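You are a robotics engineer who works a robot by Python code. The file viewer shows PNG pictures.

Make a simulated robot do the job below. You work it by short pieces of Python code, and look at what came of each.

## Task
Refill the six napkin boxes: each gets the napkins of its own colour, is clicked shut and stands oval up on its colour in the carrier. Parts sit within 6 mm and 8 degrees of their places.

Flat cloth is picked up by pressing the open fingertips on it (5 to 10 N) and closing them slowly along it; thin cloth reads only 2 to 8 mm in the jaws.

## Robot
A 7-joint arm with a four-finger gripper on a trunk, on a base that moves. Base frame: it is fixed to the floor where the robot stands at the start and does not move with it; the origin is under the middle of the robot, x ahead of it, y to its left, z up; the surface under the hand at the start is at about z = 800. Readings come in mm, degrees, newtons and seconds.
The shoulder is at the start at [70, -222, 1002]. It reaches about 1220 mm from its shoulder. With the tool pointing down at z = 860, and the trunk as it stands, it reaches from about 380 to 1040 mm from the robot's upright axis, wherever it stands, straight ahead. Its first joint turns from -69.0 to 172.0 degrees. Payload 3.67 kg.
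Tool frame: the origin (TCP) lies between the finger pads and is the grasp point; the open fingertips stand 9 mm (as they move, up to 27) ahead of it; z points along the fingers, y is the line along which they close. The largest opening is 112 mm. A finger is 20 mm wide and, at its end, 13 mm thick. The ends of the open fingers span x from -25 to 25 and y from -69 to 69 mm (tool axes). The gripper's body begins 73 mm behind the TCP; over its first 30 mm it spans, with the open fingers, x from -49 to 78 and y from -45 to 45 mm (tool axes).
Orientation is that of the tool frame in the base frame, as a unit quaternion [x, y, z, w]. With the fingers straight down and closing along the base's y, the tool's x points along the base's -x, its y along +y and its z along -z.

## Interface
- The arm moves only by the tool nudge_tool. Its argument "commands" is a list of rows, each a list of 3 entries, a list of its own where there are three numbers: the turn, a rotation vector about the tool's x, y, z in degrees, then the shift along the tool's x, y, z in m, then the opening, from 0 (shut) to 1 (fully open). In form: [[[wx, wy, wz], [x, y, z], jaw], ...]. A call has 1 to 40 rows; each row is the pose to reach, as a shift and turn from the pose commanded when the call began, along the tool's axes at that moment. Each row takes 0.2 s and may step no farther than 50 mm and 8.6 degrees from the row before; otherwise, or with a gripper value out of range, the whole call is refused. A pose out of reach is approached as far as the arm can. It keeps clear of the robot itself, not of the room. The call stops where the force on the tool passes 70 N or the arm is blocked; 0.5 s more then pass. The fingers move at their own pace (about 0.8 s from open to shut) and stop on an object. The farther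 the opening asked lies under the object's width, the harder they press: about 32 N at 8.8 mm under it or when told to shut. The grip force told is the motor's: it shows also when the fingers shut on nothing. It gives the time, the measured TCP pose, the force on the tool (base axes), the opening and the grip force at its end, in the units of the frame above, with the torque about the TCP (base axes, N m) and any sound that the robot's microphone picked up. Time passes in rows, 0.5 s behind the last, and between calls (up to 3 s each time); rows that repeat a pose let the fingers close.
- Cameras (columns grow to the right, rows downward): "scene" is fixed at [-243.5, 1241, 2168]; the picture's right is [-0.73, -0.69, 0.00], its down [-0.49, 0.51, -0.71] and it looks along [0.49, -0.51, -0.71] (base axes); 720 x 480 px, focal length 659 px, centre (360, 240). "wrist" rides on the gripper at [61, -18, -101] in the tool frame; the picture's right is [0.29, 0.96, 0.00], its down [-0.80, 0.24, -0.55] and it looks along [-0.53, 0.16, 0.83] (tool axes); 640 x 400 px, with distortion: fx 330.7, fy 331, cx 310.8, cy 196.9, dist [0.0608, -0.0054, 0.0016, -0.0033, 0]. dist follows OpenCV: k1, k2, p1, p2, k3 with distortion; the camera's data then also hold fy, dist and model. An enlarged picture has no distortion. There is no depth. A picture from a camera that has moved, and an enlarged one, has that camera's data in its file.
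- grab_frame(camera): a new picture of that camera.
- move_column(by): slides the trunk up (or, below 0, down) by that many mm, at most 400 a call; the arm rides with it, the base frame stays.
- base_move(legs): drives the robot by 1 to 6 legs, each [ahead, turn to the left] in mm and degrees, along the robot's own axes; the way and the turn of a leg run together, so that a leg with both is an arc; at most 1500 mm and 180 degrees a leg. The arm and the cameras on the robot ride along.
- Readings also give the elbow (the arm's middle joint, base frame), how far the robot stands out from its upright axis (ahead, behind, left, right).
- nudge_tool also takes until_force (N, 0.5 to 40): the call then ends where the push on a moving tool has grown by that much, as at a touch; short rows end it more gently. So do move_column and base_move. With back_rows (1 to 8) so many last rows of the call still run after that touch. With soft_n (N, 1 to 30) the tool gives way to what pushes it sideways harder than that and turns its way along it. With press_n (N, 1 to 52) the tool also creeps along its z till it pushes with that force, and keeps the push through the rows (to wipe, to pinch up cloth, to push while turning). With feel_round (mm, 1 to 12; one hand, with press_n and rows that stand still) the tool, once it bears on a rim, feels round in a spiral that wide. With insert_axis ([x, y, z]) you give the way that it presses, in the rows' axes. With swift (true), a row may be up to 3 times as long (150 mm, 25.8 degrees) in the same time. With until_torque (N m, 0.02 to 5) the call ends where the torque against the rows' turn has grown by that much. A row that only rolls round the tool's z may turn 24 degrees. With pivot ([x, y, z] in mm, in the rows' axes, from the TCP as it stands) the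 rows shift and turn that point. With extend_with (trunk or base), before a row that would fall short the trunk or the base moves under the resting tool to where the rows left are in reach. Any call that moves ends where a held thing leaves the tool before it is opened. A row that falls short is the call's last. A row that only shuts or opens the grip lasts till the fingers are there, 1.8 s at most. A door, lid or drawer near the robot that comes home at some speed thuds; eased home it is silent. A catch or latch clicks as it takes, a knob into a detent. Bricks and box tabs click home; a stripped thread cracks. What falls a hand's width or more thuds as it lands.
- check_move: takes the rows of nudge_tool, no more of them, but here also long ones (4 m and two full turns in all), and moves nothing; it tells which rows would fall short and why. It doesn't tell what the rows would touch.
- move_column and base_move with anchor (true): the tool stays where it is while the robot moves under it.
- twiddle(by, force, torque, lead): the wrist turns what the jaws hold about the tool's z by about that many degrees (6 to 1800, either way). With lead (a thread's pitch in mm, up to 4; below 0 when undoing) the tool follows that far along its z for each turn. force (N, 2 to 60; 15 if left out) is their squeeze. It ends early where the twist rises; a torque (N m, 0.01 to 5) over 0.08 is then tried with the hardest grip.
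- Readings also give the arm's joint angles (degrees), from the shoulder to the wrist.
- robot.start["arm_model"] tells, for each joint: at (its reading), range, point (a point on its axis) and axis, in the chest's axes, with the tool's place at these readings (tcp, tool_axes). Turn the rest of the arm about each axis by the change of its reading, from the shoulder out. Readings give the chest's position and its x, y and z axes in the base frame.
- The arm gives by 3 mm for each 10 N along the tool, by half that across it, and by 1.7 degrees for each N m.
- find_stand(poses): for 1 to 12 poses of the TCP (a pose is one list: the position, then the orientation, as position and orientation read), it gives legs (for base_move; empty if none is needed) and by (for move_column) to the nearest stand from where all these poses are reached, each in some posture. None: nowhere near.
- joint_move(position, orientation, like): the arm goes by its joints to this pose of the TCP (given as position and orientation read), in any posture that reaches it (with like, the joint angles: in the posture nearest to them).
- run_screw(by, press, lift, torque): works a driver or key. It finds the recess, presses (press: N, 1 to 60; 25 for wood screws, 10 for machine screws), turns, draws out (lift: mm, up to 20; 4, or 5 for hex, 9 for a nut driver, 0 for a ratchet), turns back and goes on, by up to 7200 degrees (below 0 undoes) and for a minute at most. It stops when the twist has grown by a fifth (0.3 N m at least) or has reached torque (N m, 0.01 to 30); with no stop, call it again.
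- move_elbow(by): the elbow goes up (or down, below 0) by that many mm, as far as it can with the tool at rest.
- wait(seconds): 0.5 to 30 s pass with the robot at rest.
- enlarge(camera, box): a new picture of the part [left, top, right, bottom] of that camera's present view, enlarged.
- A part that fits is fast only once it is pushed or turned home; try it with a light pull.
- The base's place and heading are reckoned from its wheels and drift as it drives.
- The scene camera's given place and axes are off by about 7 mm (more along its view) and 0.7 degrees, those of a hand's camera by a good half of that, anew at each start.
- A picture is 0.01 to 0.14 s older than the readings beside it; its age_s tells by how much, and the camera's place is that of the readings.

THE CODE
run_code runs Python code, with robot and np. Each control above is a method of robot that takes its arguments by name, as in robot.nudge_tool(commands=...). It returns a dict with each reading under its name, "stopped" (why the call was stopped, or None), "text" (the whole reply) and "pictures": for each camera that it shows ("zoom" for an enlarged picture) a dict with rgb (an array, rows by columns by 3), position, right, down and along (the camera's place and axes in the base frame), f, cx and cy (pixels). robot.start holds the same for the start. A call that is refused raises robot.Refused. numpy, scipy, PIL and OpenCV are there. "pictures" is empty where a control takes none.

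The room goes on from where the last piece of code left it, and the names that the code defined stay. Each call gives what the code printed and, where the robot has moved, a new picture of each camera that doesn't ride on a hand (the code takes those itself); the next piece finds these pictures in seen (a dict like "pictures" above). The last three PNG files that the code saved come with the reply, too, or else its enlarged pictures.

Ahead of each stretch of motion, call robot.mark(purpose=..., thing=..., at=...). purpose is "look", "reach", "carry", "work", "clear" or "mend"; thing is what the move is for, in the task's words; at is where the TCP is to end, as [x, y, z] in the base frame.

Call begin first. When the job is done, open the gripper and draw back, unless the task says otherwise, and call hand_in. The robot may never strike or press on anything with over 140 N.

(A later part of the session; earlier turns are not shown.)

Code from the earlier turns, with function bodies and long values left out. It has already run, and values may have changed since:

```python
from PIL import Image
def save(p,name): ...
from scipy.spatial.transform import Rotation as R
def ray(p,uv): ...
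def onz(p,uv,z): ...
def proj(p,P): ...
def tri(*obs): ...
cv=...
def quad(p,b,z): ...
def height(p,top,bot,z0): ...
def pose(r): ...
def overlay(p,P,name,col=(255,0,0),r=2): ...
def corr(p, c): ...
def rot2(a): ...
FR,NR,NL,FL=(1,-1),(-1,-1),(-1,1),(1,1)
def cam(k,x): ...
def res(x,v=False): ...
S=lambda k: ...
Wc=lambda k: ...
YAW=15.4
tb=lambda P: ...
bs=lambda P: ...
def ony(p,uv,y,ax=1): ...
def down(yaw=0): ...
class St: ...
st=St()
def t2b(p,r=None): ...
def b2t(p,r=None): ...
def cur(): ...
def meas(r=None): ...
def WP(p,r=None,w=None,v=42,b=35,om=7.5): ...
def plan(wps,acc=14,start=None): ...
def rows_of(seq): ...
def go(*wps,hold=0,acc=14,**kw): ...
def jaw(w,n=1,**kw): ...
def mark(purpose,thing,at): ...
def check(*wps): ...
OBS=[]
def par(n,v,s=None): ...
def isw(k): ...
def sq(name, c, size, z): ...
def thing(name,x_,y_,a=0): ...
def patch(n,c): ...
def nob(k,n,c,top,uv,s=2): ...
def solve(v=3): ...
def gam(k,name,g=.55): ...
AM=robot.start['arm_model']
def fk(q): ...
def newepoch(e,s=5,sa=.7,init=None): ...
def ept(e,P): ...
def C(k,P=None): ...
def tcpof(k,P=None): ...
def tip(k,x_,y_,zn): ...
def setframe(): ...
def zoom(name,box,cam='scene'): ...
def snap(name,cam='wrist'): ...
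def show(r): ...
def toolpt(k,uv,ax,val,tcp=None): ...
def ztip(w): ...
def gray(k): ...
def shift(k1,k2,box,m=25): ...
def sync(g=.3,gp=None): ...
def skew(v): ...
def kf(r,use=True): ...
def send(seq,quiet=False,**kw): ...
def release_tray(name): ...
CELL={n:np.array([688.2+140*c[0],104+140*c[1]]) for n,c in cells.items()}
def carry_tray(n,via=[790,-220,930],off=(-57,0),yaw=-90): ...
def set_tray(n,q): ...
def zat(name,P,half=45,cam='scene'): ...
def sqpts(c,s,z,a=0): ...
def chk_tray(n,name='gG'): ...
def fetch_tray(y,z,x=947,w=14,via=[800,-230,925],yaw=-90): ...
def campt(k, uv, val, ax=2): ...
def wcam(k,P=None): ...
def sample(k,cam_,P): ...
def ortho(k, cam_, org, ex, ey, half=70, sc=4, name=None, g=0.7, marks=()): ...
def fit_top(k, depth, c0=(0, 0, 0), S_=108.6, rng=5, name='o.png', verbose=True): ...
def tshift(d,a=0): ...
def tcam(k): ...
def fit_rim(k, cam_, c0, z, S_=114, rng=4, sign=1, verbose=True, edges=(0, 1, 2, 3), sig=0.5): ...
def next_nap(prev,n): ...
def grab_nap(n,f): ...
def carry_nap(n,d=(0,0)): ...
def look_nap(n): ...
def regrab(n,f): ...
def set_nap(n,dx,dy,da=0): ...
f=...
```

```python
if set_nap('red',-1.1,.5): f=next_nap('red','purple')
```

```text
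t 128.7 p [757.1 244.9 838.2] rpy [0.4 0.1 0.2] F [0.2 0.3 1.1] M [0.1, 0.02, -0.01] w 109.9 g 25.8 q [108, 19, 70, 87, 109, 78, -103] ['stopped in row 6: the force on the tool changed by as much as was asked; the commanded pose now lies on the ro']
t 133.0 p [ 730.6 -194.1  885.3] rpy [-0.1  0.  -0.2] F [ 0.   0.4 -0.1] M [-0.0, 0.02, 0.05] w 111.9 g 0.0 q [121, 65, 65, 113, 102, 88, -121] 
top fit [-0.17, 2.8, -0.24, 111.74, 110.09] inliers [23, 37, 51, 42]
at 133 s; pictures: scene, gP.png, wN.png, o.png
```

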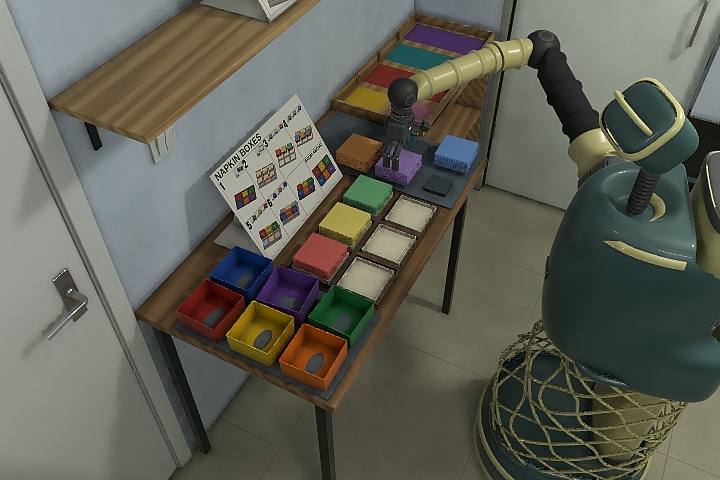

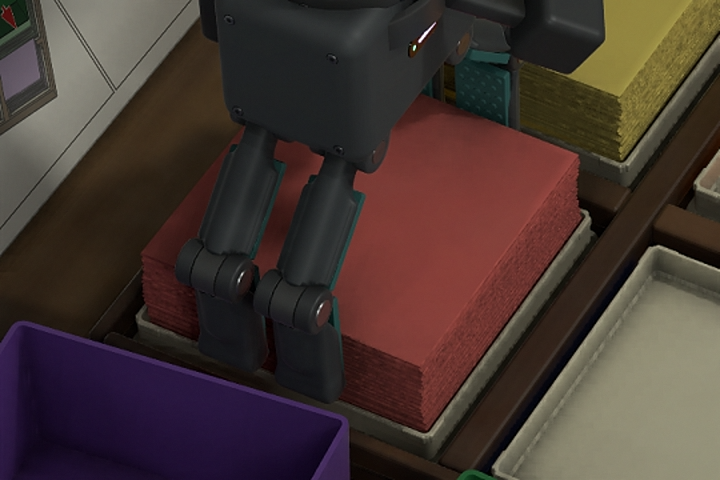

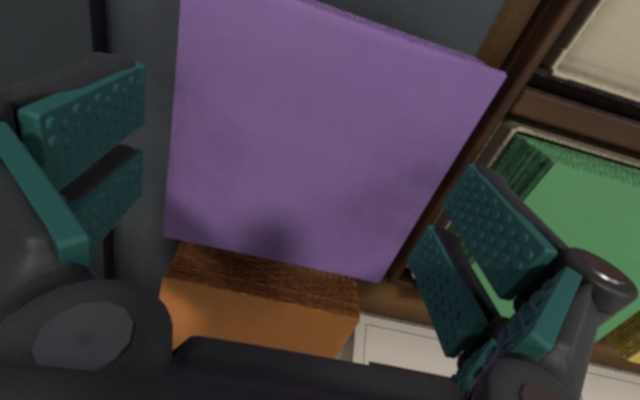

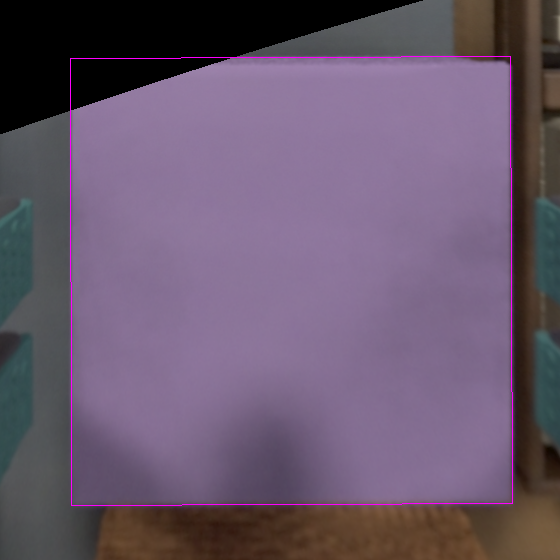

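```python
f=f+[.5,-.4,0,0,0]
if grab_nap('purple',f): carry_nap('purple',d=(0,.7))
else: f=fit_top('wN',8.8,S_=110,rng=3)
```

```text
t 135.0 p [ 731.3 -190.8  849.9] rpy [-0.2  0.  -0.2] F [-0.5 -0.3 -0.8] M [0.01, -0.0, 0.01] w 111.9 g 0.1 q [119, 65, 63, 113, 101, 85, -120] 
t 135.7 p [ 731.  -192.7  850.6] rpy [-0.2  0.  -0.2] F [ 0.7 -0.3  1. ] M [-0.01, -0.01, 0.03] w 110.1 g 25.6 q [119, 65, 63, 113, 101, 85, -120] ['mean force: [0.13, -0.4, 0.41]']
t 138.5 p [616.6 -35.6 855.8] rpy [-0.1  0.1 -0.2] F [-0.3 -0.1 -0.7] M [-0.02, 0.02, 0.0] w 110.1 g 25.1 q [119, 52, 66, 125, 104, 80, -97] 
top fit [2.18, -0.81, 0.12, 114.48, 109.69] inliers [13, 7, 32, 25]
at 139 s; pictures: scene, wP.png, gP.png, wP1.png
```

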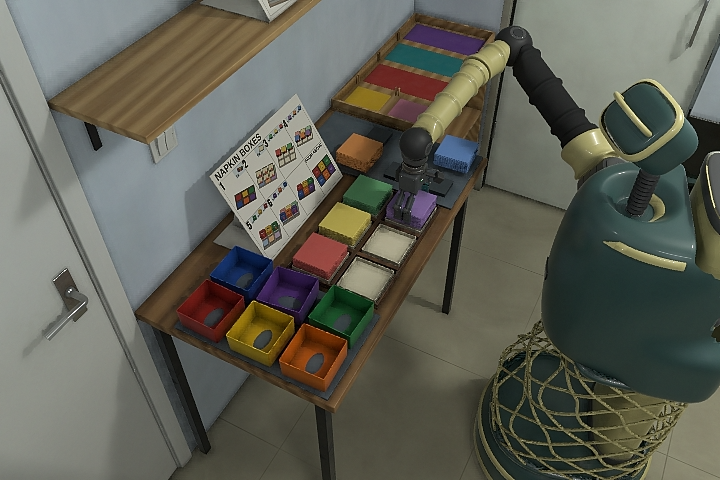

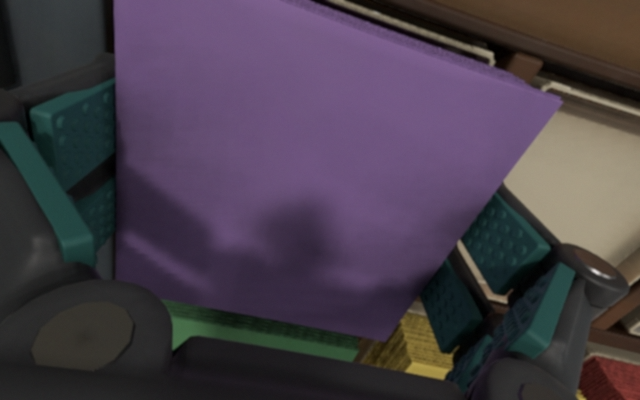

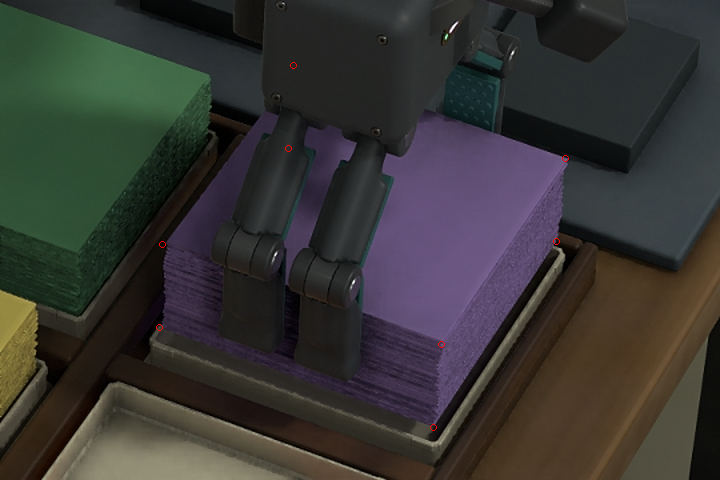

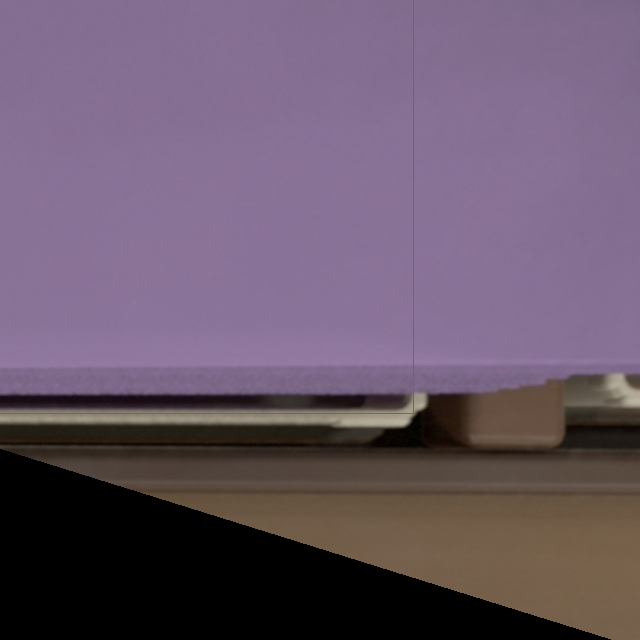

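```python
if set_nap('purple',-.5,.5): f=next_nap('purple','orange')
```

```text
t 140.4 p [614.4 -35.8 838.7] rpy [-0.1  0.1 -0.2] F [-0.7  0.3 -0.3] M [0.0, 0.0, 0.0] w 110.1 g 25.4 q [118, 52, 65, 126, 103, 79, -97] ['stopped in row 6: the force on the tool changed by as much as was asked; the commanded pose now lies on the ro']
t 144.0 p [ 867.8 -192.3  883.9] rpy [-0.  -0.1 -1.6] F [ 0.6 -0.5  0.2] M [0.0, 0.0, -0.02] w 111.9 g 0.1 q [117, 55, 64, 92, 105, 86, -132] 
top fit [-0.96, 1.13, 0.23, 112.3, 110.44] inliers [22, 46, 45, 46]
at 144 s; pictures: scene, gP.png, wN.png, o.png
```

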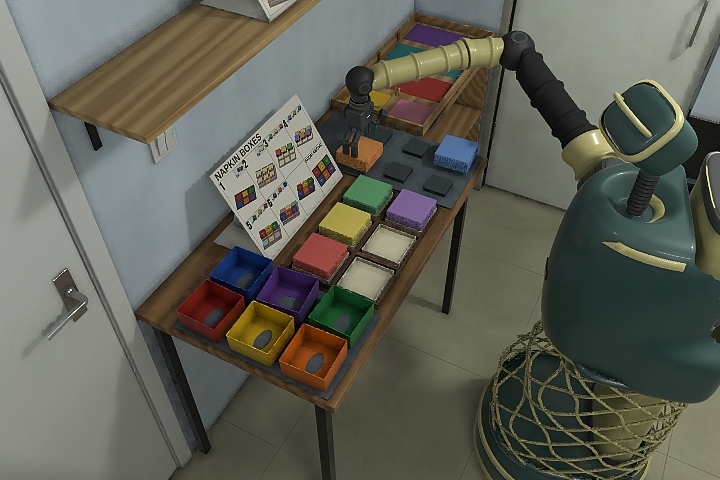

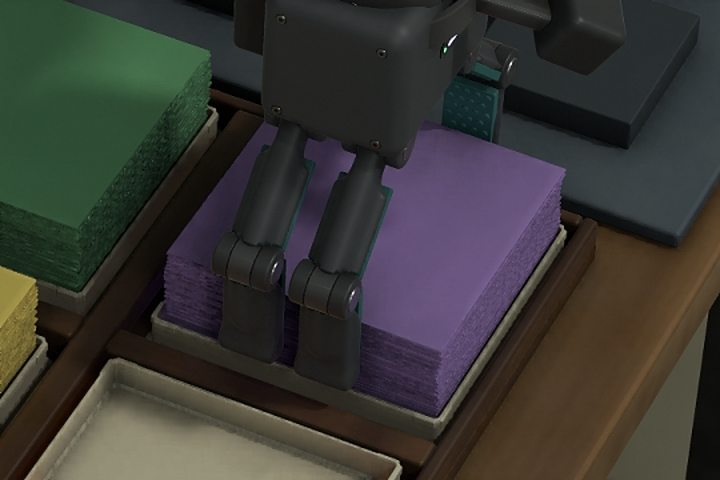

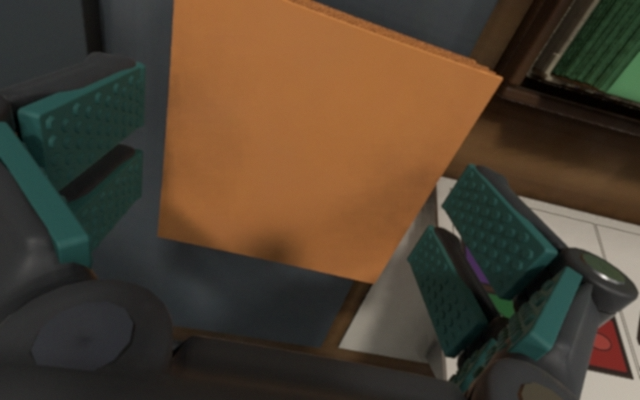

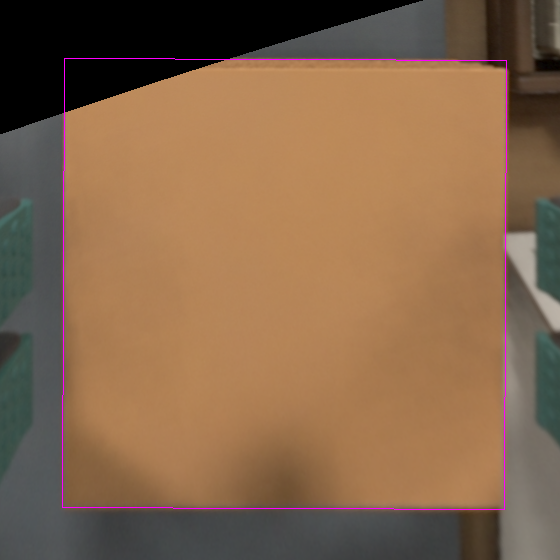

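```python
f=f+[.5,-.4,0,0,0]
if grab_nap('orange',f): carry_nap('orange',d=(-.3,1))
else: f=fit_top('wN',8.8,S_=110,rng=3)
```

```text
t 146.0 p [ 869.7 -191.7  849.1] rpy [ 0.1 -0.1 -2. ] F [0.8 0.6 0.5] M [0.02, -0.01, 0.0] w 111.9 g 0.0 q [115, 55, 63, 92, 104, 83, -131] 
t 146.9 p [ 868.5 -192.8  851.1] rpy [ 0.1 -0.1 -1.9] F [ 0.1 -0.3  0.5] M [-0.02, 0.01, 0.01] w 110.0 g 25.2 q [115, 55, 63, 92, 104, 83, -131] ['mean force: [-0.1, 0.21, 0.7]']
t 150.8 p [619.9 102.7 853.4] rpy [ 0.1 -0.1 -0.3] F [ 0.5 -0.5 -0.4] M [0.02, -0.03, 0.0] w 110.0 g 25.1 q [116, 36, 68, 117, 106, 76, -90] 
top fit [1.58, -0.75, 0.02, 112.53, 110.77] inliers [4, 5, 33, 17]
at 151 s; pictures: scene, wP.png, gP.png, wP1.png
```

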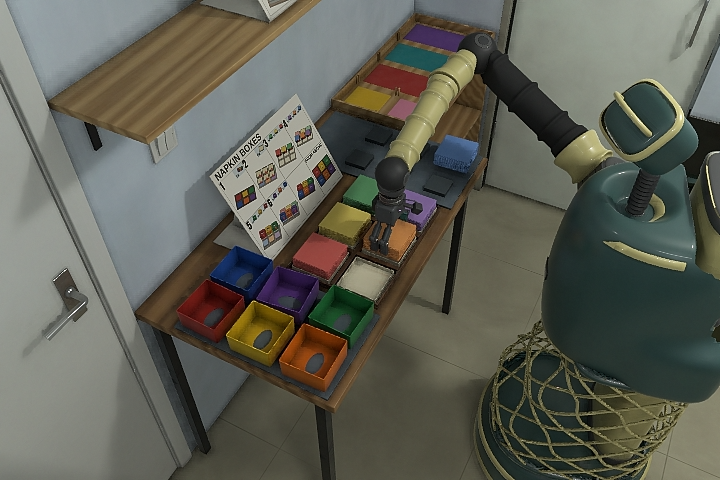

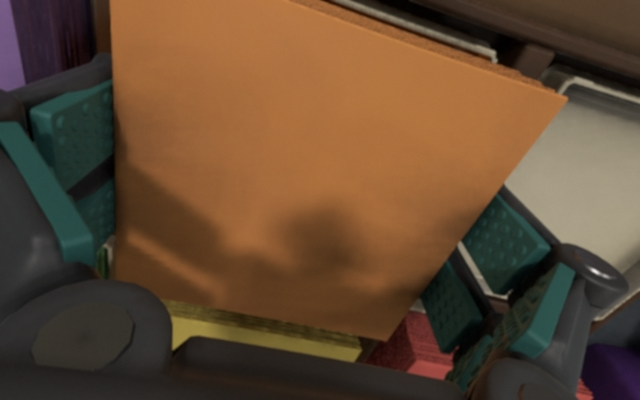

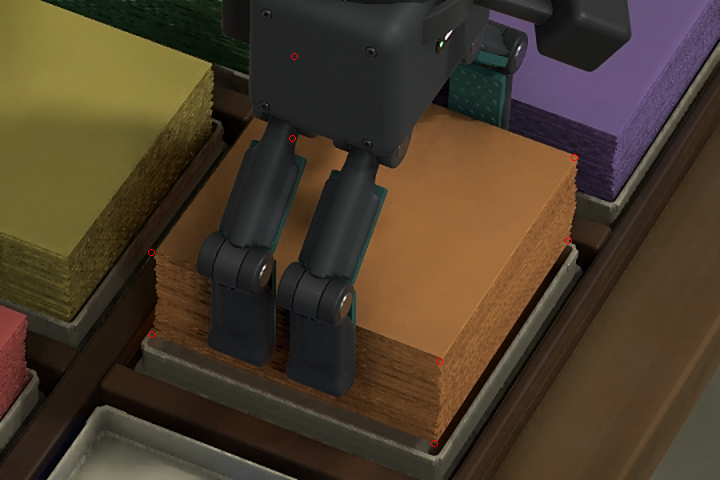

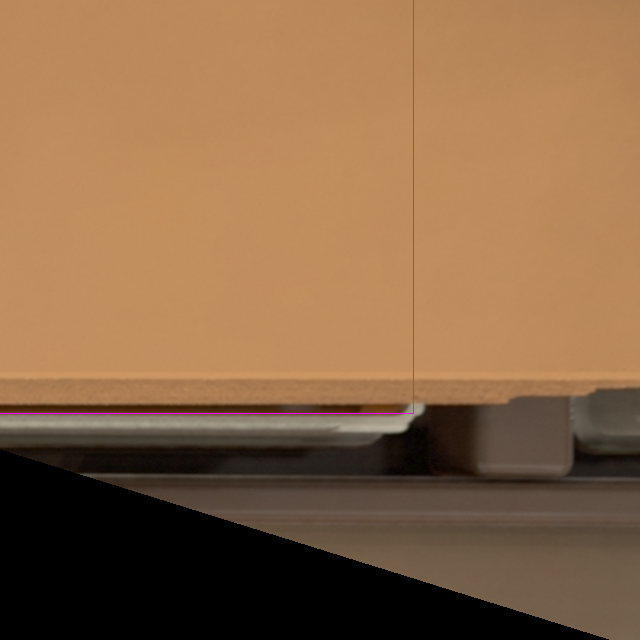

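```python
if set_nap('orange',.2,.4): f=next_nap('orange','blue')
```

```text
t 152.6 p [620.1 103.4 837.3] rpy [ 0.1 -0.1 -0.3] F [-0.4  0.  -1.1] M [0.0, 0.01, 0.04] w 110.0 g 25.2 q [115, 36, 68, 117, 105, 75, -90] ['stopped in row 6: the force on the tool changed by as much as was asked; the commanded pose now lies on the ro']
t 156.7 p [ 594.1 -329.8  885.3] rpy [ 0.2 -0.2  2.8] F [0.8 0.2 0.3] M [-0.01, -0.02, 0.02] w 112.2 g 0.1 q [132, 90, 63, 129, 99, 101, -129] 
top fit [0.05, 1.48, -0.0, 111.99, 109.19] inliers [21, 35, 49, 41]
at 157 s; pictures: scene, gP.png, wN.png, o.png
```

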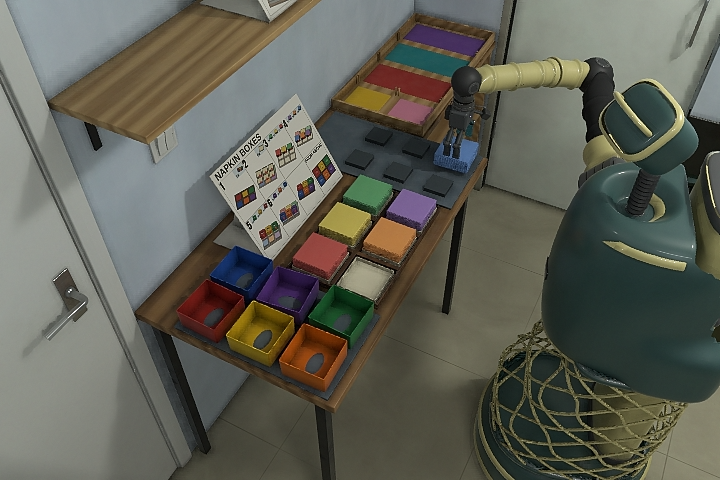

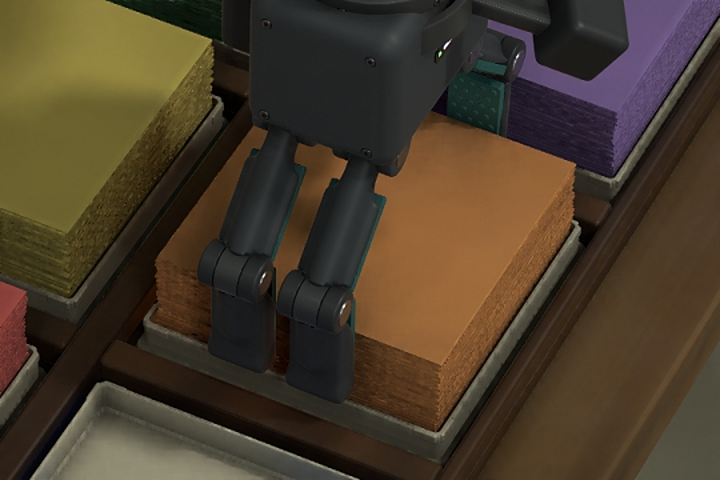

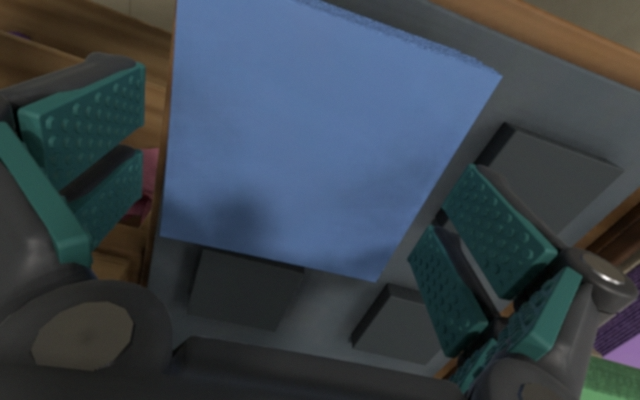

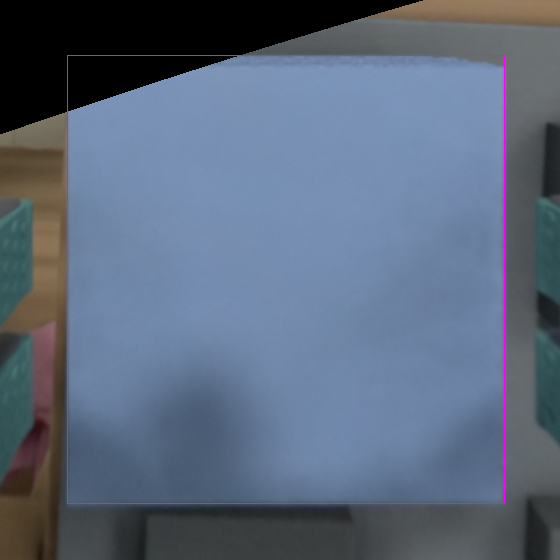

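```python
f=f+[.5,-.4,0,0,0]
if grab_nap('blue',f): carry_nap('blue',d=(-.3,1))
else: f=fit_top('wN',8.8,S_=110,rng=3)
```

```text
t 158.7 p [ 595.4 -330.   849.2] rpy [ 0.2 -0.   2.8] F [0.5 1.4 0.6] M [0.06, 0.0, 0.02] w 112.2 g 0.0 q [130, 90, 60, 129, 96, 97, -129] 
t 159.4 p [ 594.3 -329.4  850. ] rpy [ 0.1 -0.   3.4] F [-0.5  0.8  1.8] M [0.15, 0.1, -0.03] w 110.2 g 25.4 q [130, 90, 60, 130, 96, 98, -129] ['mean force: [-0.28, 0.27, 0.27]']
t 164.6 p [617.4 247.2 855.4] rpy [-0.1 -0.1  0.3] F [-0.4  0.1 -1.7] M [-0.05, -0.02, 0.0] w 110.2 g 25.5 q [115, 19, 70, 105, 110, 74, -88] 
top fit [0.49, -0.43, 0.23, 112.36, 109.55] inliers [5, 18, 37, 24]
at 165 s; pictures: scene, wP.png, gP.png, wP1.png
```

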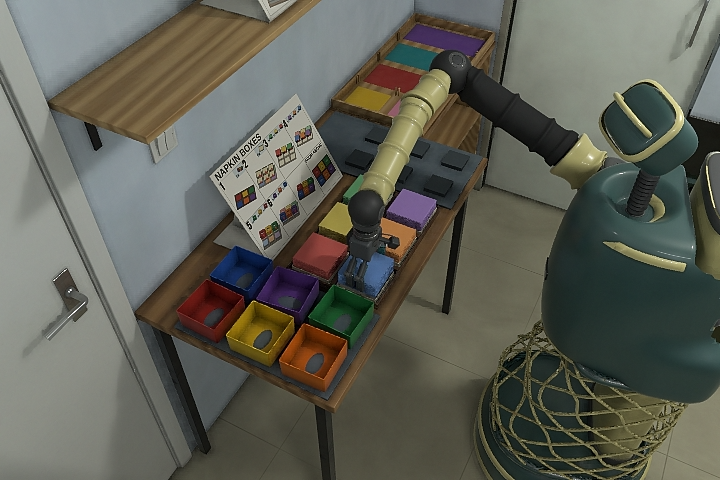

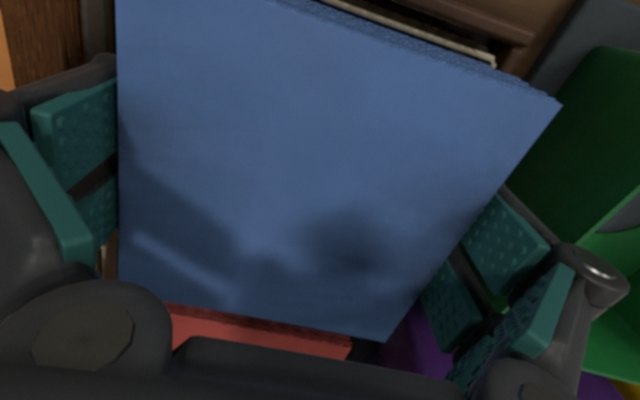

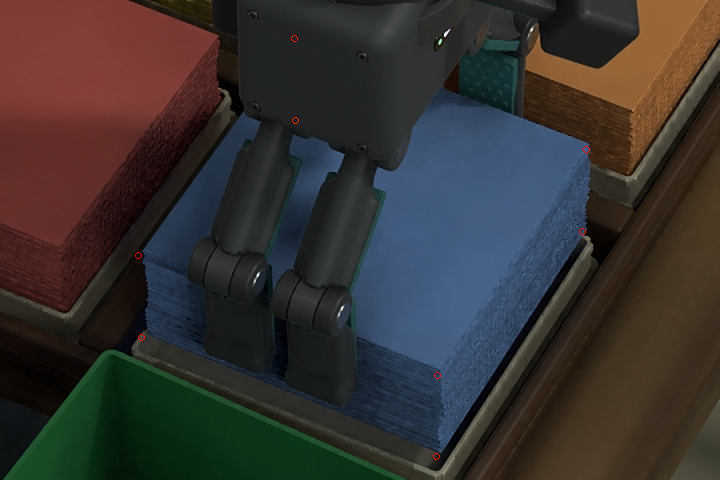

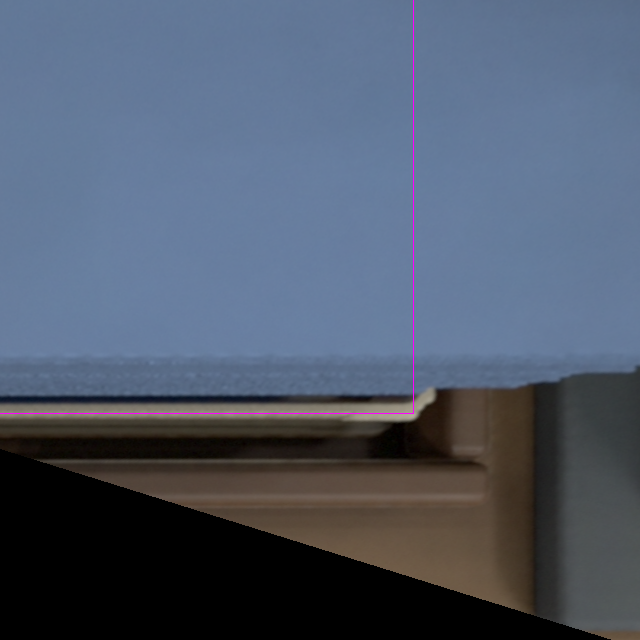

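```python
if set_nap('blue',.3,1.3):
    p=cur()[0];mark('clear','blue napkins',p+[0,0,60]);jaw(112,quiet=True)
    go(WP([p[0],p[1],868],v=12,b=0),WP([p[0],p[1],915],v=25))
    snap('wQ');zoom('wQ1',[380,20,640,260],'wrist')
```

```text
t 166.7 p [618.5 248.2 838.9] rpy [ 0.2 -0.   0.3] F [-0.6  0.6  0.4] M [0.1, -0.03, 0.03] w 110.2 g 25.1 q [114, 19, 69, 105, 109, 73, -87] ['stopped in row 7: the force on the tool changed by as much as was asked; the commanded pose now lies on the ro']
t 168.7 p [618.4 247.6 914.4] rpy [ 0.3 -0.   0.3] F [ 0.6 -0.1  0.2] M [0.01, 0.03, -0.02] w 111.8 g 0.1 q [118, 20, 73, 103, 114, 78, -89]
at 169 s; pictures: scene, gP.png, wQ.png, wQ1.png
```

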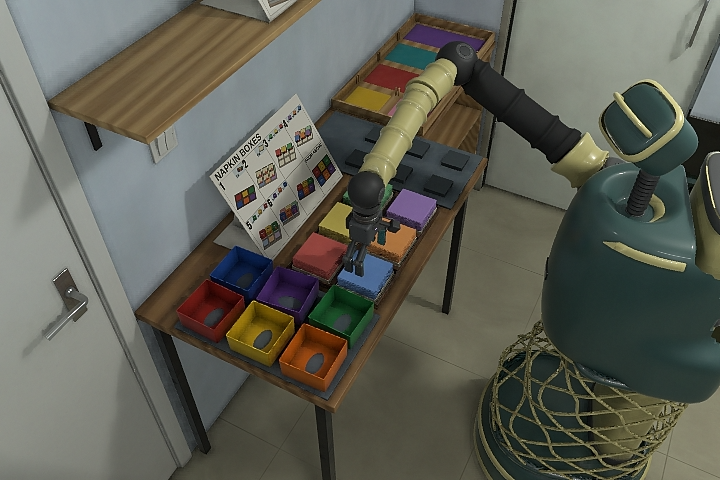

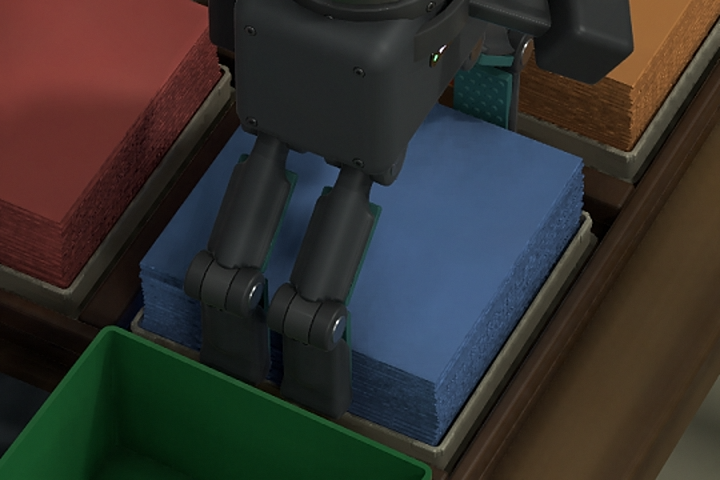

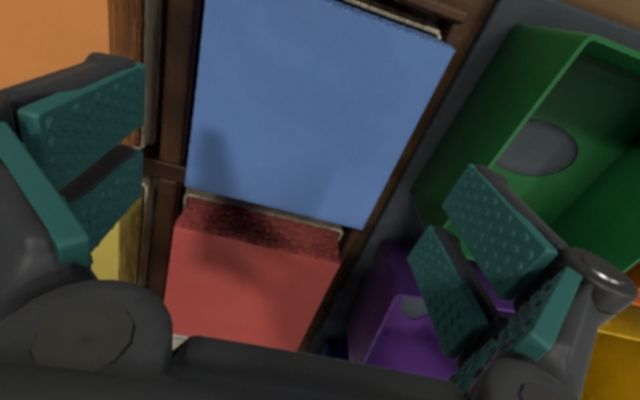

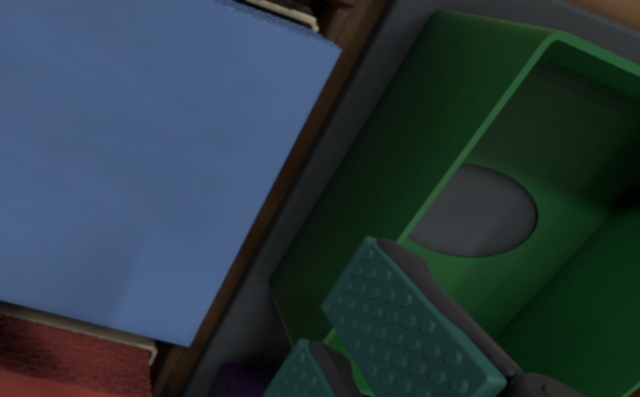

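```python
X,e=tri((C('wQ1'),(555,30)),(C('cov'),(651,183)));print('green NR rim',tb(X),e)
for z in(804,806,808):print(z,[tb(onz(C('wQ1'),u,z)) for u in[(437,9),(268,287)]])
COV={};ims=[];ims2=[]
for n,b in cv.items():
    c,_,a=quad(C('cov'),b,858);c=tb(c);k='c_'+n;zat(k,[c[0],c[1],845],half=50)
    COV[n]=f=fit_rim(k,tcam(k),[c[0],c[1],a-YAW],858,S_=117,sig=.7)
    q=sqpts(f[:2]-c[:2],f[3],0,f[2])[:,:2];q=np.r_[q,q[:1]]
    ortho(k,tcam(k),[c[0],c[1],858],np.array([0,-1.,0]),np.array([-1.,0,0]),sc=2.5,name='o.png',marks=[[(-b,-a) for a,b in q]]);ims.append(np.array(Image.open('o.png')))
    ortho(k,tcam(k),[f[0],f[1],806.5],rot2(f[2])@[0,-1.,0],rot2(f[2])@[-1.,0,0],half=43.75,sc=4,name='o.png',marks=[[(-40,0),(40,0)],[(0,-40),(0,40)]]);ims2.append(np.array(Image.open('o.png')))
Image.fromarray(np.vstack([np.hstack(ims[0::2]),np.hstack(ims[1::2])])).save('o.png')
Image.fromarray(np.vstack([np.hstack(ims2[0::2]),np.hstack(ims2[1::2])])).save('o2.png')
gam('c_orange','a.png',.6)
```

```text
green NR rim [544.9 339.1 867.9] [0.2, 0.2]
804 [array([545.9, 344.9, 804. ]), array([663.9, 341.9, 804. ])]
806 [array([546. , 343.8, 806. ]), array([662.9, 340.8, 806. ])]
808 [array([546.1, 342.7, 808. ]), array([661.8, 339.7, 808. ])]
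c_blue rim fit [910.51, 394.32, 0.99, 119.05, 120.72] inliers [23, 23, 23, 16]
c_red rim fit [910.68, 531.49, -2.01, 118.99, 119.1] inliers [23, 23, 23, 23]
c_purple rim fit [763.91, 399.15, 6.54, 119.19, 119.27] inliers [23, 23, 23, 23]
c_yellow rim fit [760.14, 531.4, 1.0, 119.3, 119.3] inliers [23, 23, 23, 23]
c_green rim fit [609.37, 394.92, -2.03, 119.13, 119.26] inliers [23, 23, 23, 23]
c_orange rim fit [609.49, 531.31, 2.0, 119.2, 119.32] inliers [23, 23, 23, 23]
at 169 s; pictures: o.png, o2.png, a.png
```

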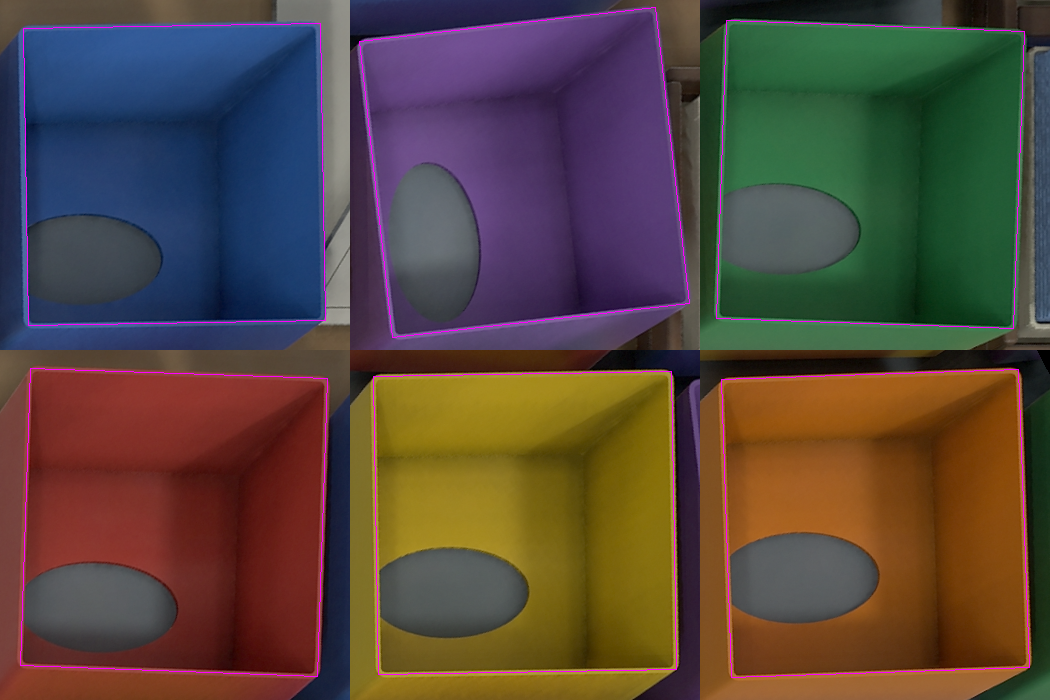

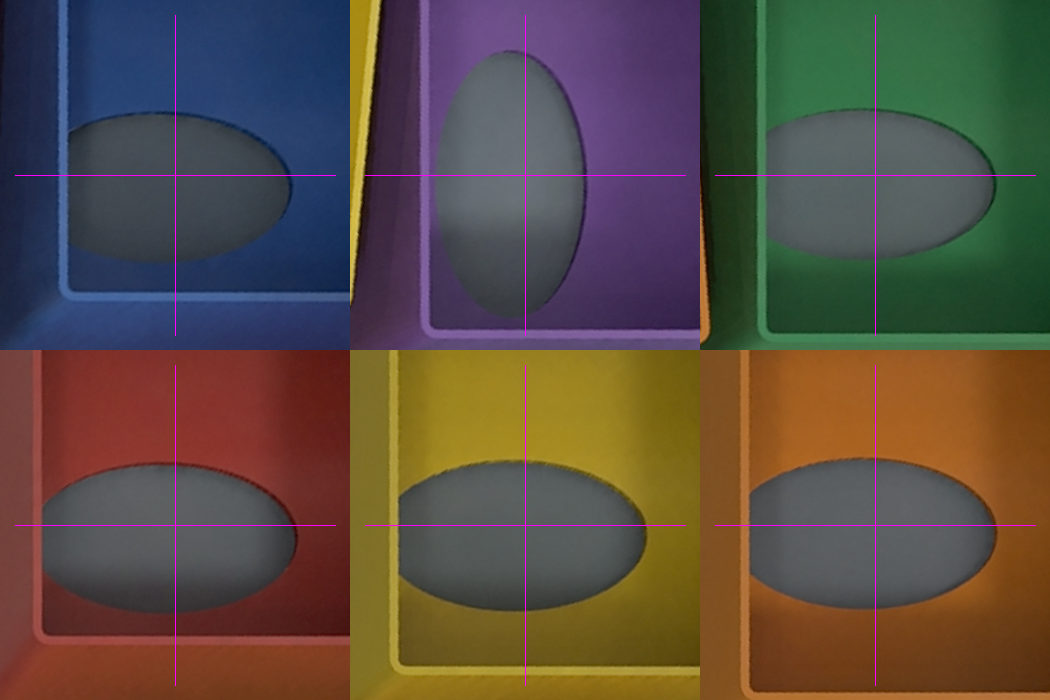

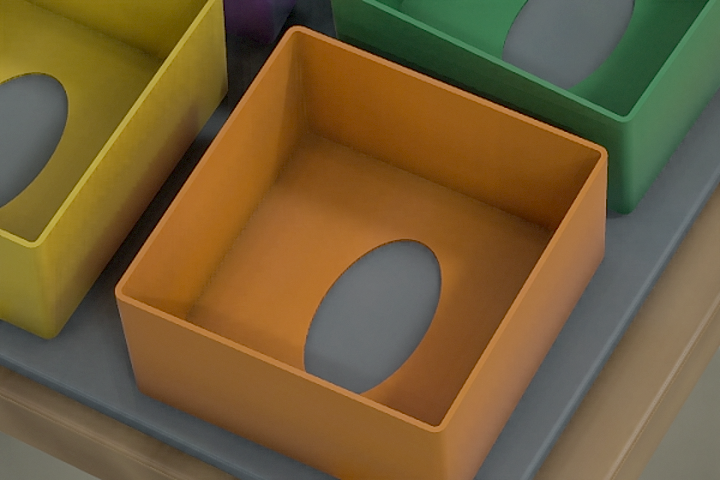

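```python
def tilt(th,psi=0): return R.from_euler('z',psi,degrees=True)*R.from_euler('x',th,degrees=True)*down(-90)
AX=np.array(AM['axis']);PT=np.array(AM['point']);AT=np.array(AM['at']);RG=np.array(AM['range']);TA=np.array(AM['tool_axes']).T
def rod(a,t):
    K=skew(a);return np.eye(3)+np.sin(t)*K+(1-np.cos(t))*K@K
def fkj(q):
    M=np.eye(3);t=np.zeros(3);ps=[];ax=[]
    for i in range(7):
        ps.append(M@PT[i]+t);ax.append(M@AX[i]);Ri=rod(AX[i],np.radians(q[i]-AT[i]));t=M@(PT[i]-Ri@PT[i])+t;M=M@Ri
    p=M@np.array(AM['tcp'])+t;ps=np.array(ps);ax=np.array(ax)
    return p,M@TA,np.vstack([np.cross(ax,p-ps).T/300,ax.T]),ps
def track(q,seq,stand,ns=3):
    x_,y_,h,z=stand;B=rot2(h);o=np.array([x_,y_,z]);out=[];q=np.array(q,float)
    for p,r_ in seq:
        P=B.T@(p-o);Q=B.T@r_.as_matrix()
        for it in range(ns+2):
            p1,M,J,ps=fkj(q);e=np.r_[(P-p1)/300,R.from_matrix(Q@M.T).as_rotvec()]
            Ji=J.T@np.linalg.inv(J@J.T+1e-4*np.eye(6));g=np.zeros(7)
            if it<ns:
                g=np.clip((RG[:,0]+25-q)/25,0,2)**2-np.clip((q-RG[:,1]+25)/25,0,2)**2;g=g*.05;g[2]+=np.radians(65-q[2])*.03
            d=Ji@e+(np.eye(7)-Ji@J)@g;q=q+np.degrees(d*min(1,.3/max(np.abs(d).max(),1e-9)))
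        out.append((q.copy(),np.linalg.norm(e),B@ps[3]+o))
    return out
def dense(keys,n=6):
    s=[]
    for (p,a),(p2,b) in zip(keys,keys[1:]):
        for t in np.linspace(0,1,n+1)[1:]: s.append((np.array(p)+(np.array(p2)-p)*t,a*R.from_rotvec((a.inv()*b).as_rotvec()*t)))
    return s
keys=[([618,248,915],down(0))]
for n in['green','yellow','red','purple','orange','blue']:
    c=COV[n];cc=CELL[n]
    keys+=[([c[0]-60,c[1]+5,870],tilt(-45)) if n!='purple' else ([c[0],c[1]-60,870],tilt(-45,96)),([560,380,980],tilt(0)),([547,340,880],tilt(45)),([560,380,990],tilt(0)),([568,420,865],tilt(-45)),([580,330,980],tilt(0)),([cc[0]-39,cc[1],890],tilt(45)),([cc[0],cc[1],900],tilt(0))]
seq=dense(keys,5)
for stand in[(52,295,30,1250),(52,295,30,1100),(30,330,30,1200),(20,380,20,1200),(42,448,0,1200),(42,448,0,1050),(0,300,45,1200),(30,400,10,1300)]:
    o=track(st.last['joint angles'],[seq[0]]*8+seq,stand)[8:];Q=np.array([a[0] for a in o]);E=np.array([a[2] for a in o])
    print(stand,'min',Q.min(0).round(),'max',Q.max(0).round(),'err',round(max(a[1] for a in o),3),'elbow x,z max',E[:,0].max().round(),E[:,2].max().round(),E[:,2].min().round())
print(RG.T)
```

```text
(52, 295, 30, 1250) min [ 72.  19.  45.  69.  23.  25. -81.] max [112. 132.  81. 145. 121. 113.  28.] err 0.0 elbow x,z max 744.0 1332.0 1157.0
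(52, 295, 30, 1100) min [ 99.  18.  52.  74.  39.  39. -73.] max [131. 139.  79. 150. 116. 113.  26.] err 0.0 elbow x,z max 736.0 1306.0 881.0
(30, 330, 30, 1200) min [ 84.  23.  47.  73.  27.  29. -77.] max [118. 135.  79. 145. 119. 111.  26.] err 0.0 elbow x,z max 721.0 1303.0 1072.0
(20, 380, 20, 1200) min [ 85.  13.  49.  69.  28.  30. -85.] max [116. 120.  77. 141. 129. 111.  21.] err 0.0 elbow x,z max 682.0 1308.0 1109.0
(42, 448, 0, 1200) min [ 81.  -7.  46.  63.  29.  34. -93.] max [112.  92.  78. 135. 139. 109.  15.] err 0.0 elbow x,z max 631.0 1346.0 1155.0
(42, 448, 0, 1050) min [ 99.  -6.  53.  67.  47.  42. -85.] max [128.  95.  80. 137. 139. 107.  10.] err 0.0 elbow x,z max 608.0 1332.0 1030.0
(0, 300, 45, 1200) min [ 88.  40.  42.  76.  25.  31. -77.] max [124. 152.  79. 146. 114. 113.  28.] err 0.0 elbow x,z max 727.0 1284.0 988.0
(30, 400, 10, 1300) min [ 72.  -1.  42.  57.  19.  23. -99.] max [105.  99.  76. 135. 141. 111.  18.] err 0.0 elbow x,z max 658.0 1371.0 1213.0
[[ -66.  -23. -147.    2. -164. -115. -172.]
 [ 170.  147.  147.  144.  164.  115.  172.]]
at 169 s; pictures: none, as the robot has not moved
```

```python
def after(r):
    st.last=r;st.p,st.R=pose(r);st.P=np.diag([1.5,1.5,1.5]+[np.radians(.3)**2]*3);st.pk=st.p.copy();show(r);print(r['robot x, y, heading'],'elbow',b2t(r['elbow']),'chest',b2t(r['chest position']))
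mark('reach','green cover',[660,450,915])
after(robot.move_column(by=200,anchor=True))
after(robot.base_move(legs=[[0,72]],anchor=True))
```

```text
t 172.2 p [617.1 247.1 912.5] rpy [ 0.2 -0.   0.3] F [-1.   0.1  0.2] M [0.0, 0.0, -0.02] w 111.8 g 0.0 q [107, 17, 63, 105, 101, 66, -84] 
[-1.2, 2.8, 30.4] elbow [ 628.5 -195.2 1325.3] chest [   0.6   -1.9 1195.5]
t 183.0 p [610.  267.6 914.3] rpy [0.  0.  2.4] F [-0.3 -0.2 -0.1] M [0.04, -0.01, 0.0] w 111.8 g 0.0 q [124, 130, 64, 136, 76, 106, -85] 
[2.7, -0.5, 104.0] elbow [ 639.5 -196.9 1009.8] chest [   2.5    0.1 1198.5]
at 183 s; pictures: scene
```

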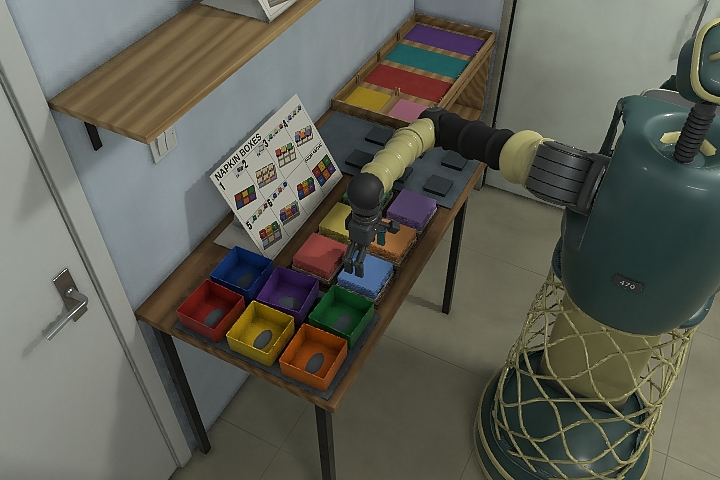

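```python
after(robot.base_move(legs=[[385,0],[0,-16]]))
if not st.last['stopped']: after(robot.base_move(legs=[[0,-54]],anchor=True))
st.ep=2;snap('wR');
```

```text
t 186.6 p [677.  462.6 913.8] rpy [  0.    0.2 -14.6] F [ 0.8 -0.6  0.2] M [0.02, -0.03, 0.0] w 111.8 g 0.1 q [124, 130, 64, 136, 76, 106, -85] 
[-91.2, 375.3, 87.3] elbow [ 564.    16.2 1010.7] chest [  15.2  383.6 1196.6]
t 195.0 p [678.  444.9 913.6] rpy [ -0.1  -0.1 -16.5] F [ 0.2 -0.3 -0.6] M [0.01, -0.02, 0.01] w 111.8 g 0.0 q [114, 37, 52, 115, 99, 62, -78] 
[-93.4, 371.9, 31.7] elbow [ 612.4   24.2 1358. ] chest [  15.   385.1 1198.9]
at 195 s; pictures: scene, wR.png
```

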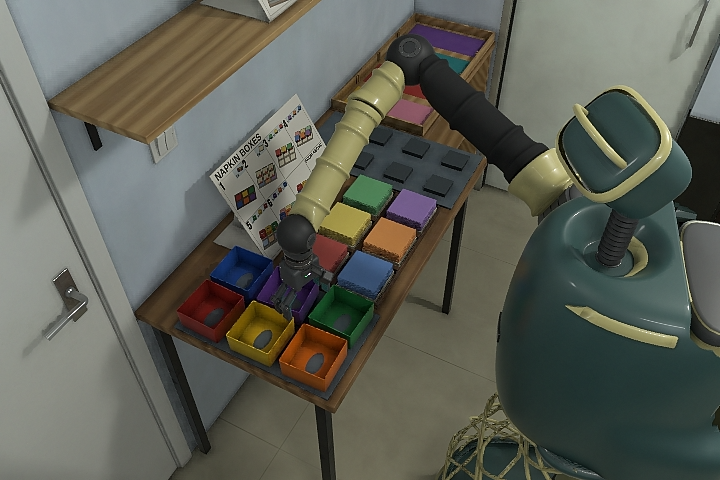

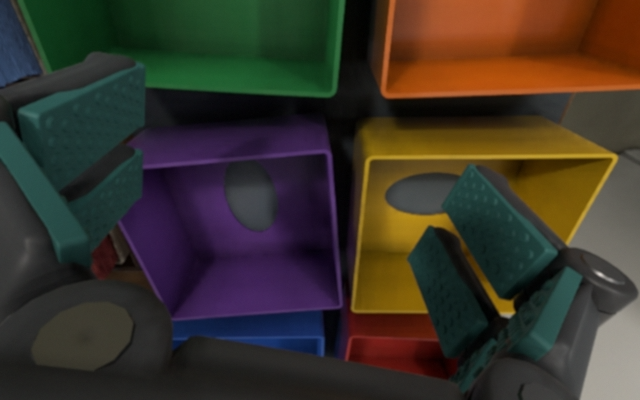

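```python
zoom('wR1',[280,60,440,180],'wrist');zoom('wR2',[150,250,420,380],'wrist');zoom('wR3',[480,60,640,180],'wrist');
```

```text
at 195 s; pictures: wR1.png, wR2.png, wR3.png
```

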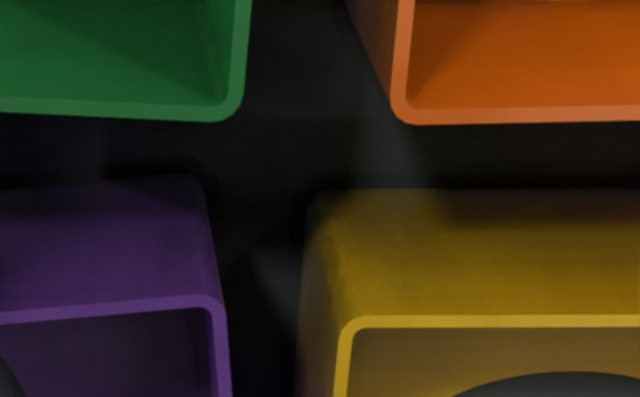

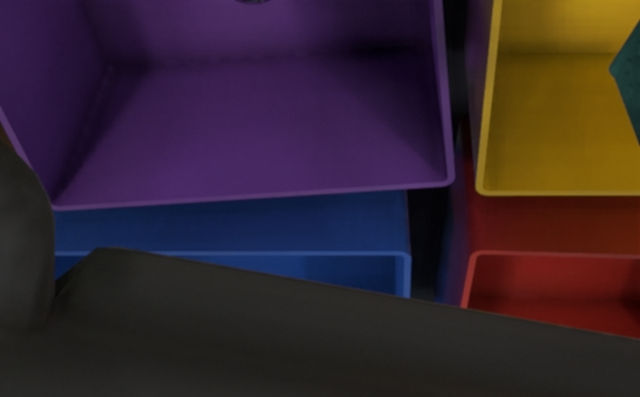

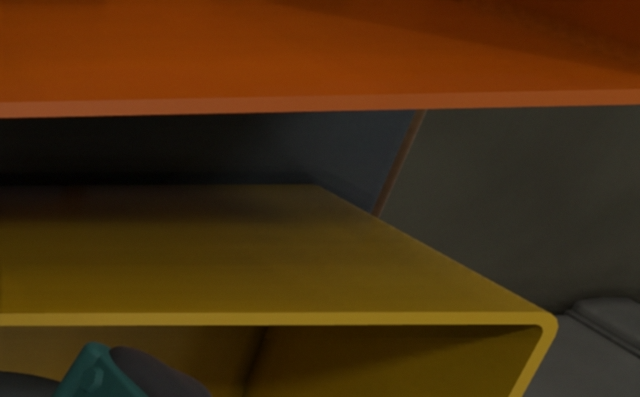

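```python
zat('gR',[678,445,920],half=45);gam('gR','gR.png',.6)
```

```text
at 195 s; pictures: gR.png
```

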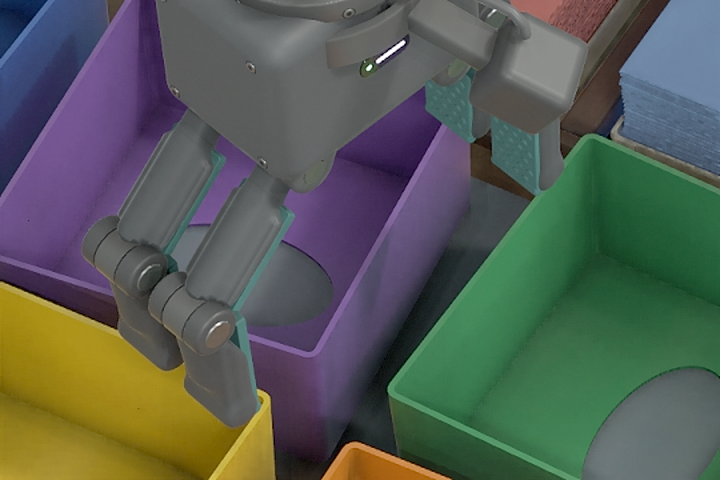

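```python
newepoch(2,s=15,sa=1.5,init=1);par('Cs',118.8);par('Cz',862.5);par('matz',804.5,1.5);par('Co',121,1)
for n,f in COV.items():
    thing('C'+n,f[0]-3,f[1]+3.5,f[2])
    if n=='blue':f=f+[0,.8,0,0,0]
    for c,P_ in zip((FR,NR,NL,FL),sqpts(f,119.2,858,f[2])): OBS.append(('c_'+n,sq('C'+n,c,'Cs',['Cz']),proj(C('c_'+n),bs(P_))[0],1.5,'C'+n))
for k,n,c,uv in [('wR1','green',FL,(233,114)),('wR1','orange',FR,(397,117)),('wR1','purple',NL,(216,301)),('wR1','yellow',NR,(347,321)),('wR2','purple',FR,(55,209)),('wR2','purple',FL,(451,185)),('wR2','yellow',FR,(479,193)),('wR2','blue',NL,(407,252)),('wR2','red',NR,(474,253)),('wR3','yellow',NL,(555,318))]:
    OBS.append((k,sq('C'+n,c,'Cs',['Cz']),uv,3,'C'+n))
OBS.append(('wR3',sq('Cyellow',NL,'Co',['matz']),(324,183),4,'bot'))
for x_,y_,uv in [(25,-56,(535,195)),(5,-56,(491,162)),(-5,-56,(471,142)),(-25,-56,(426,110)),(25,56,(259,409))]: OBS.append(('gR',tip('gR',x_,y_,9),uv,3,'tip'))
solve();setframe();print(cur()[0])
```

```text
cost 48.0 147
cs0=-1.35(0.1) cw0=0.08(0.1) cs1=-0.05(0.1) cw1=0.26(0.1) cs2=0.22(0.1) cw2=-0.55(0.1) cs3=-0.07(3.3) cw3=2.45(0.4) cs4=3.43(2.8) cw4=-1.35(0.5) cs5=-0.51(4.3) cw5=4.10(0.6) Kx=688.08(0.8) Ky=104.06(0.9) Ka=0.06(0.1) Kz=806.39(1.1) Kp=140.04(0.4) Ks=110.46(0.5) Ns=108.64(0.4) Nh=41.35(0.7) Mz=820.61(1.0) Ts=115.66(0.7) T3=846.47(1.0) z112=9.02(0.3) z74=23.47(0.9) Nyellowx=593.30(0.7) Nyellowy=-192.55(1.0) Nyellowa=-2.89(0.3) Nbluex=593.78(0.9) Nbluey=-329.85(1.4) Nbluea=3.15(0.5) Norangex=867.54(0.5) Norangey=-192.77(0.6) Norangea=-1.75(0.3) Npurplex=730.47(0.6) Npurpley=-193.27(0.8) Npurplea=-0.36(0.4) Ngreenx=867.65(0.5) Ngreeny=-329.71(0.6) Ngreena=1.27(0.3) Nredx=730.00(30.0) Nredy=-329.00(30.0) Nreda=-0.00(10.0) TRx=1004.19(0.7) TRy=-330.06(0.6) TRa=0.07(0.4) TLx=1004.56(0.9) TLy=-192.20(0.9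) TLa=-0.13(0.5) E1x=-0.03(1.1) E1y=-0.36(4.6) E1z=0.12(0.9) E1a=-0.53(0.2) E2x=8.99(2.1) E2y=1.13(2.4) E2z=0.23(0.9) E2a=-0.60(0.2) Cs=118.63(0.3) Cz=863.36(1.1) matz=804.13(1.3) Co=118.91(1.2) Cbluex=907.02(1.7) Cbluey=398.84(1.7) Cbluea=1.04(0.2) Credx=907.17(2.0) Credy=534.72(1.9) Creda=-1.98(0.2) Cpurplex=761.17(1.5) Cpurpley=402.77(1.7) Cpurplea=6.58(0.2) Cyellowx=757.17(1.7) Cyellowy=534.65(1.8) Cyellowa=0.98(0.2) Cgreenx=606.95(1.3) Cgreeny=398.67(1.7) Cgreena=-2.00(0.2) Corangex=607.00(1.5) Corangey=534.71(1.9) Corangea=2.02(0.2)
6 wc purple (78, 119) [ 0.4 -2.7]
13 car green (453, 86) [-0.3  3. ]
66 wA2 Norange (275, 80) [-1.7 -5. ]
99 wB1 TR (539, 107) [5.8 3.3]
[687.7 443.2 913.7]
at 195 s; pictures: none, as the robot has not moved
```

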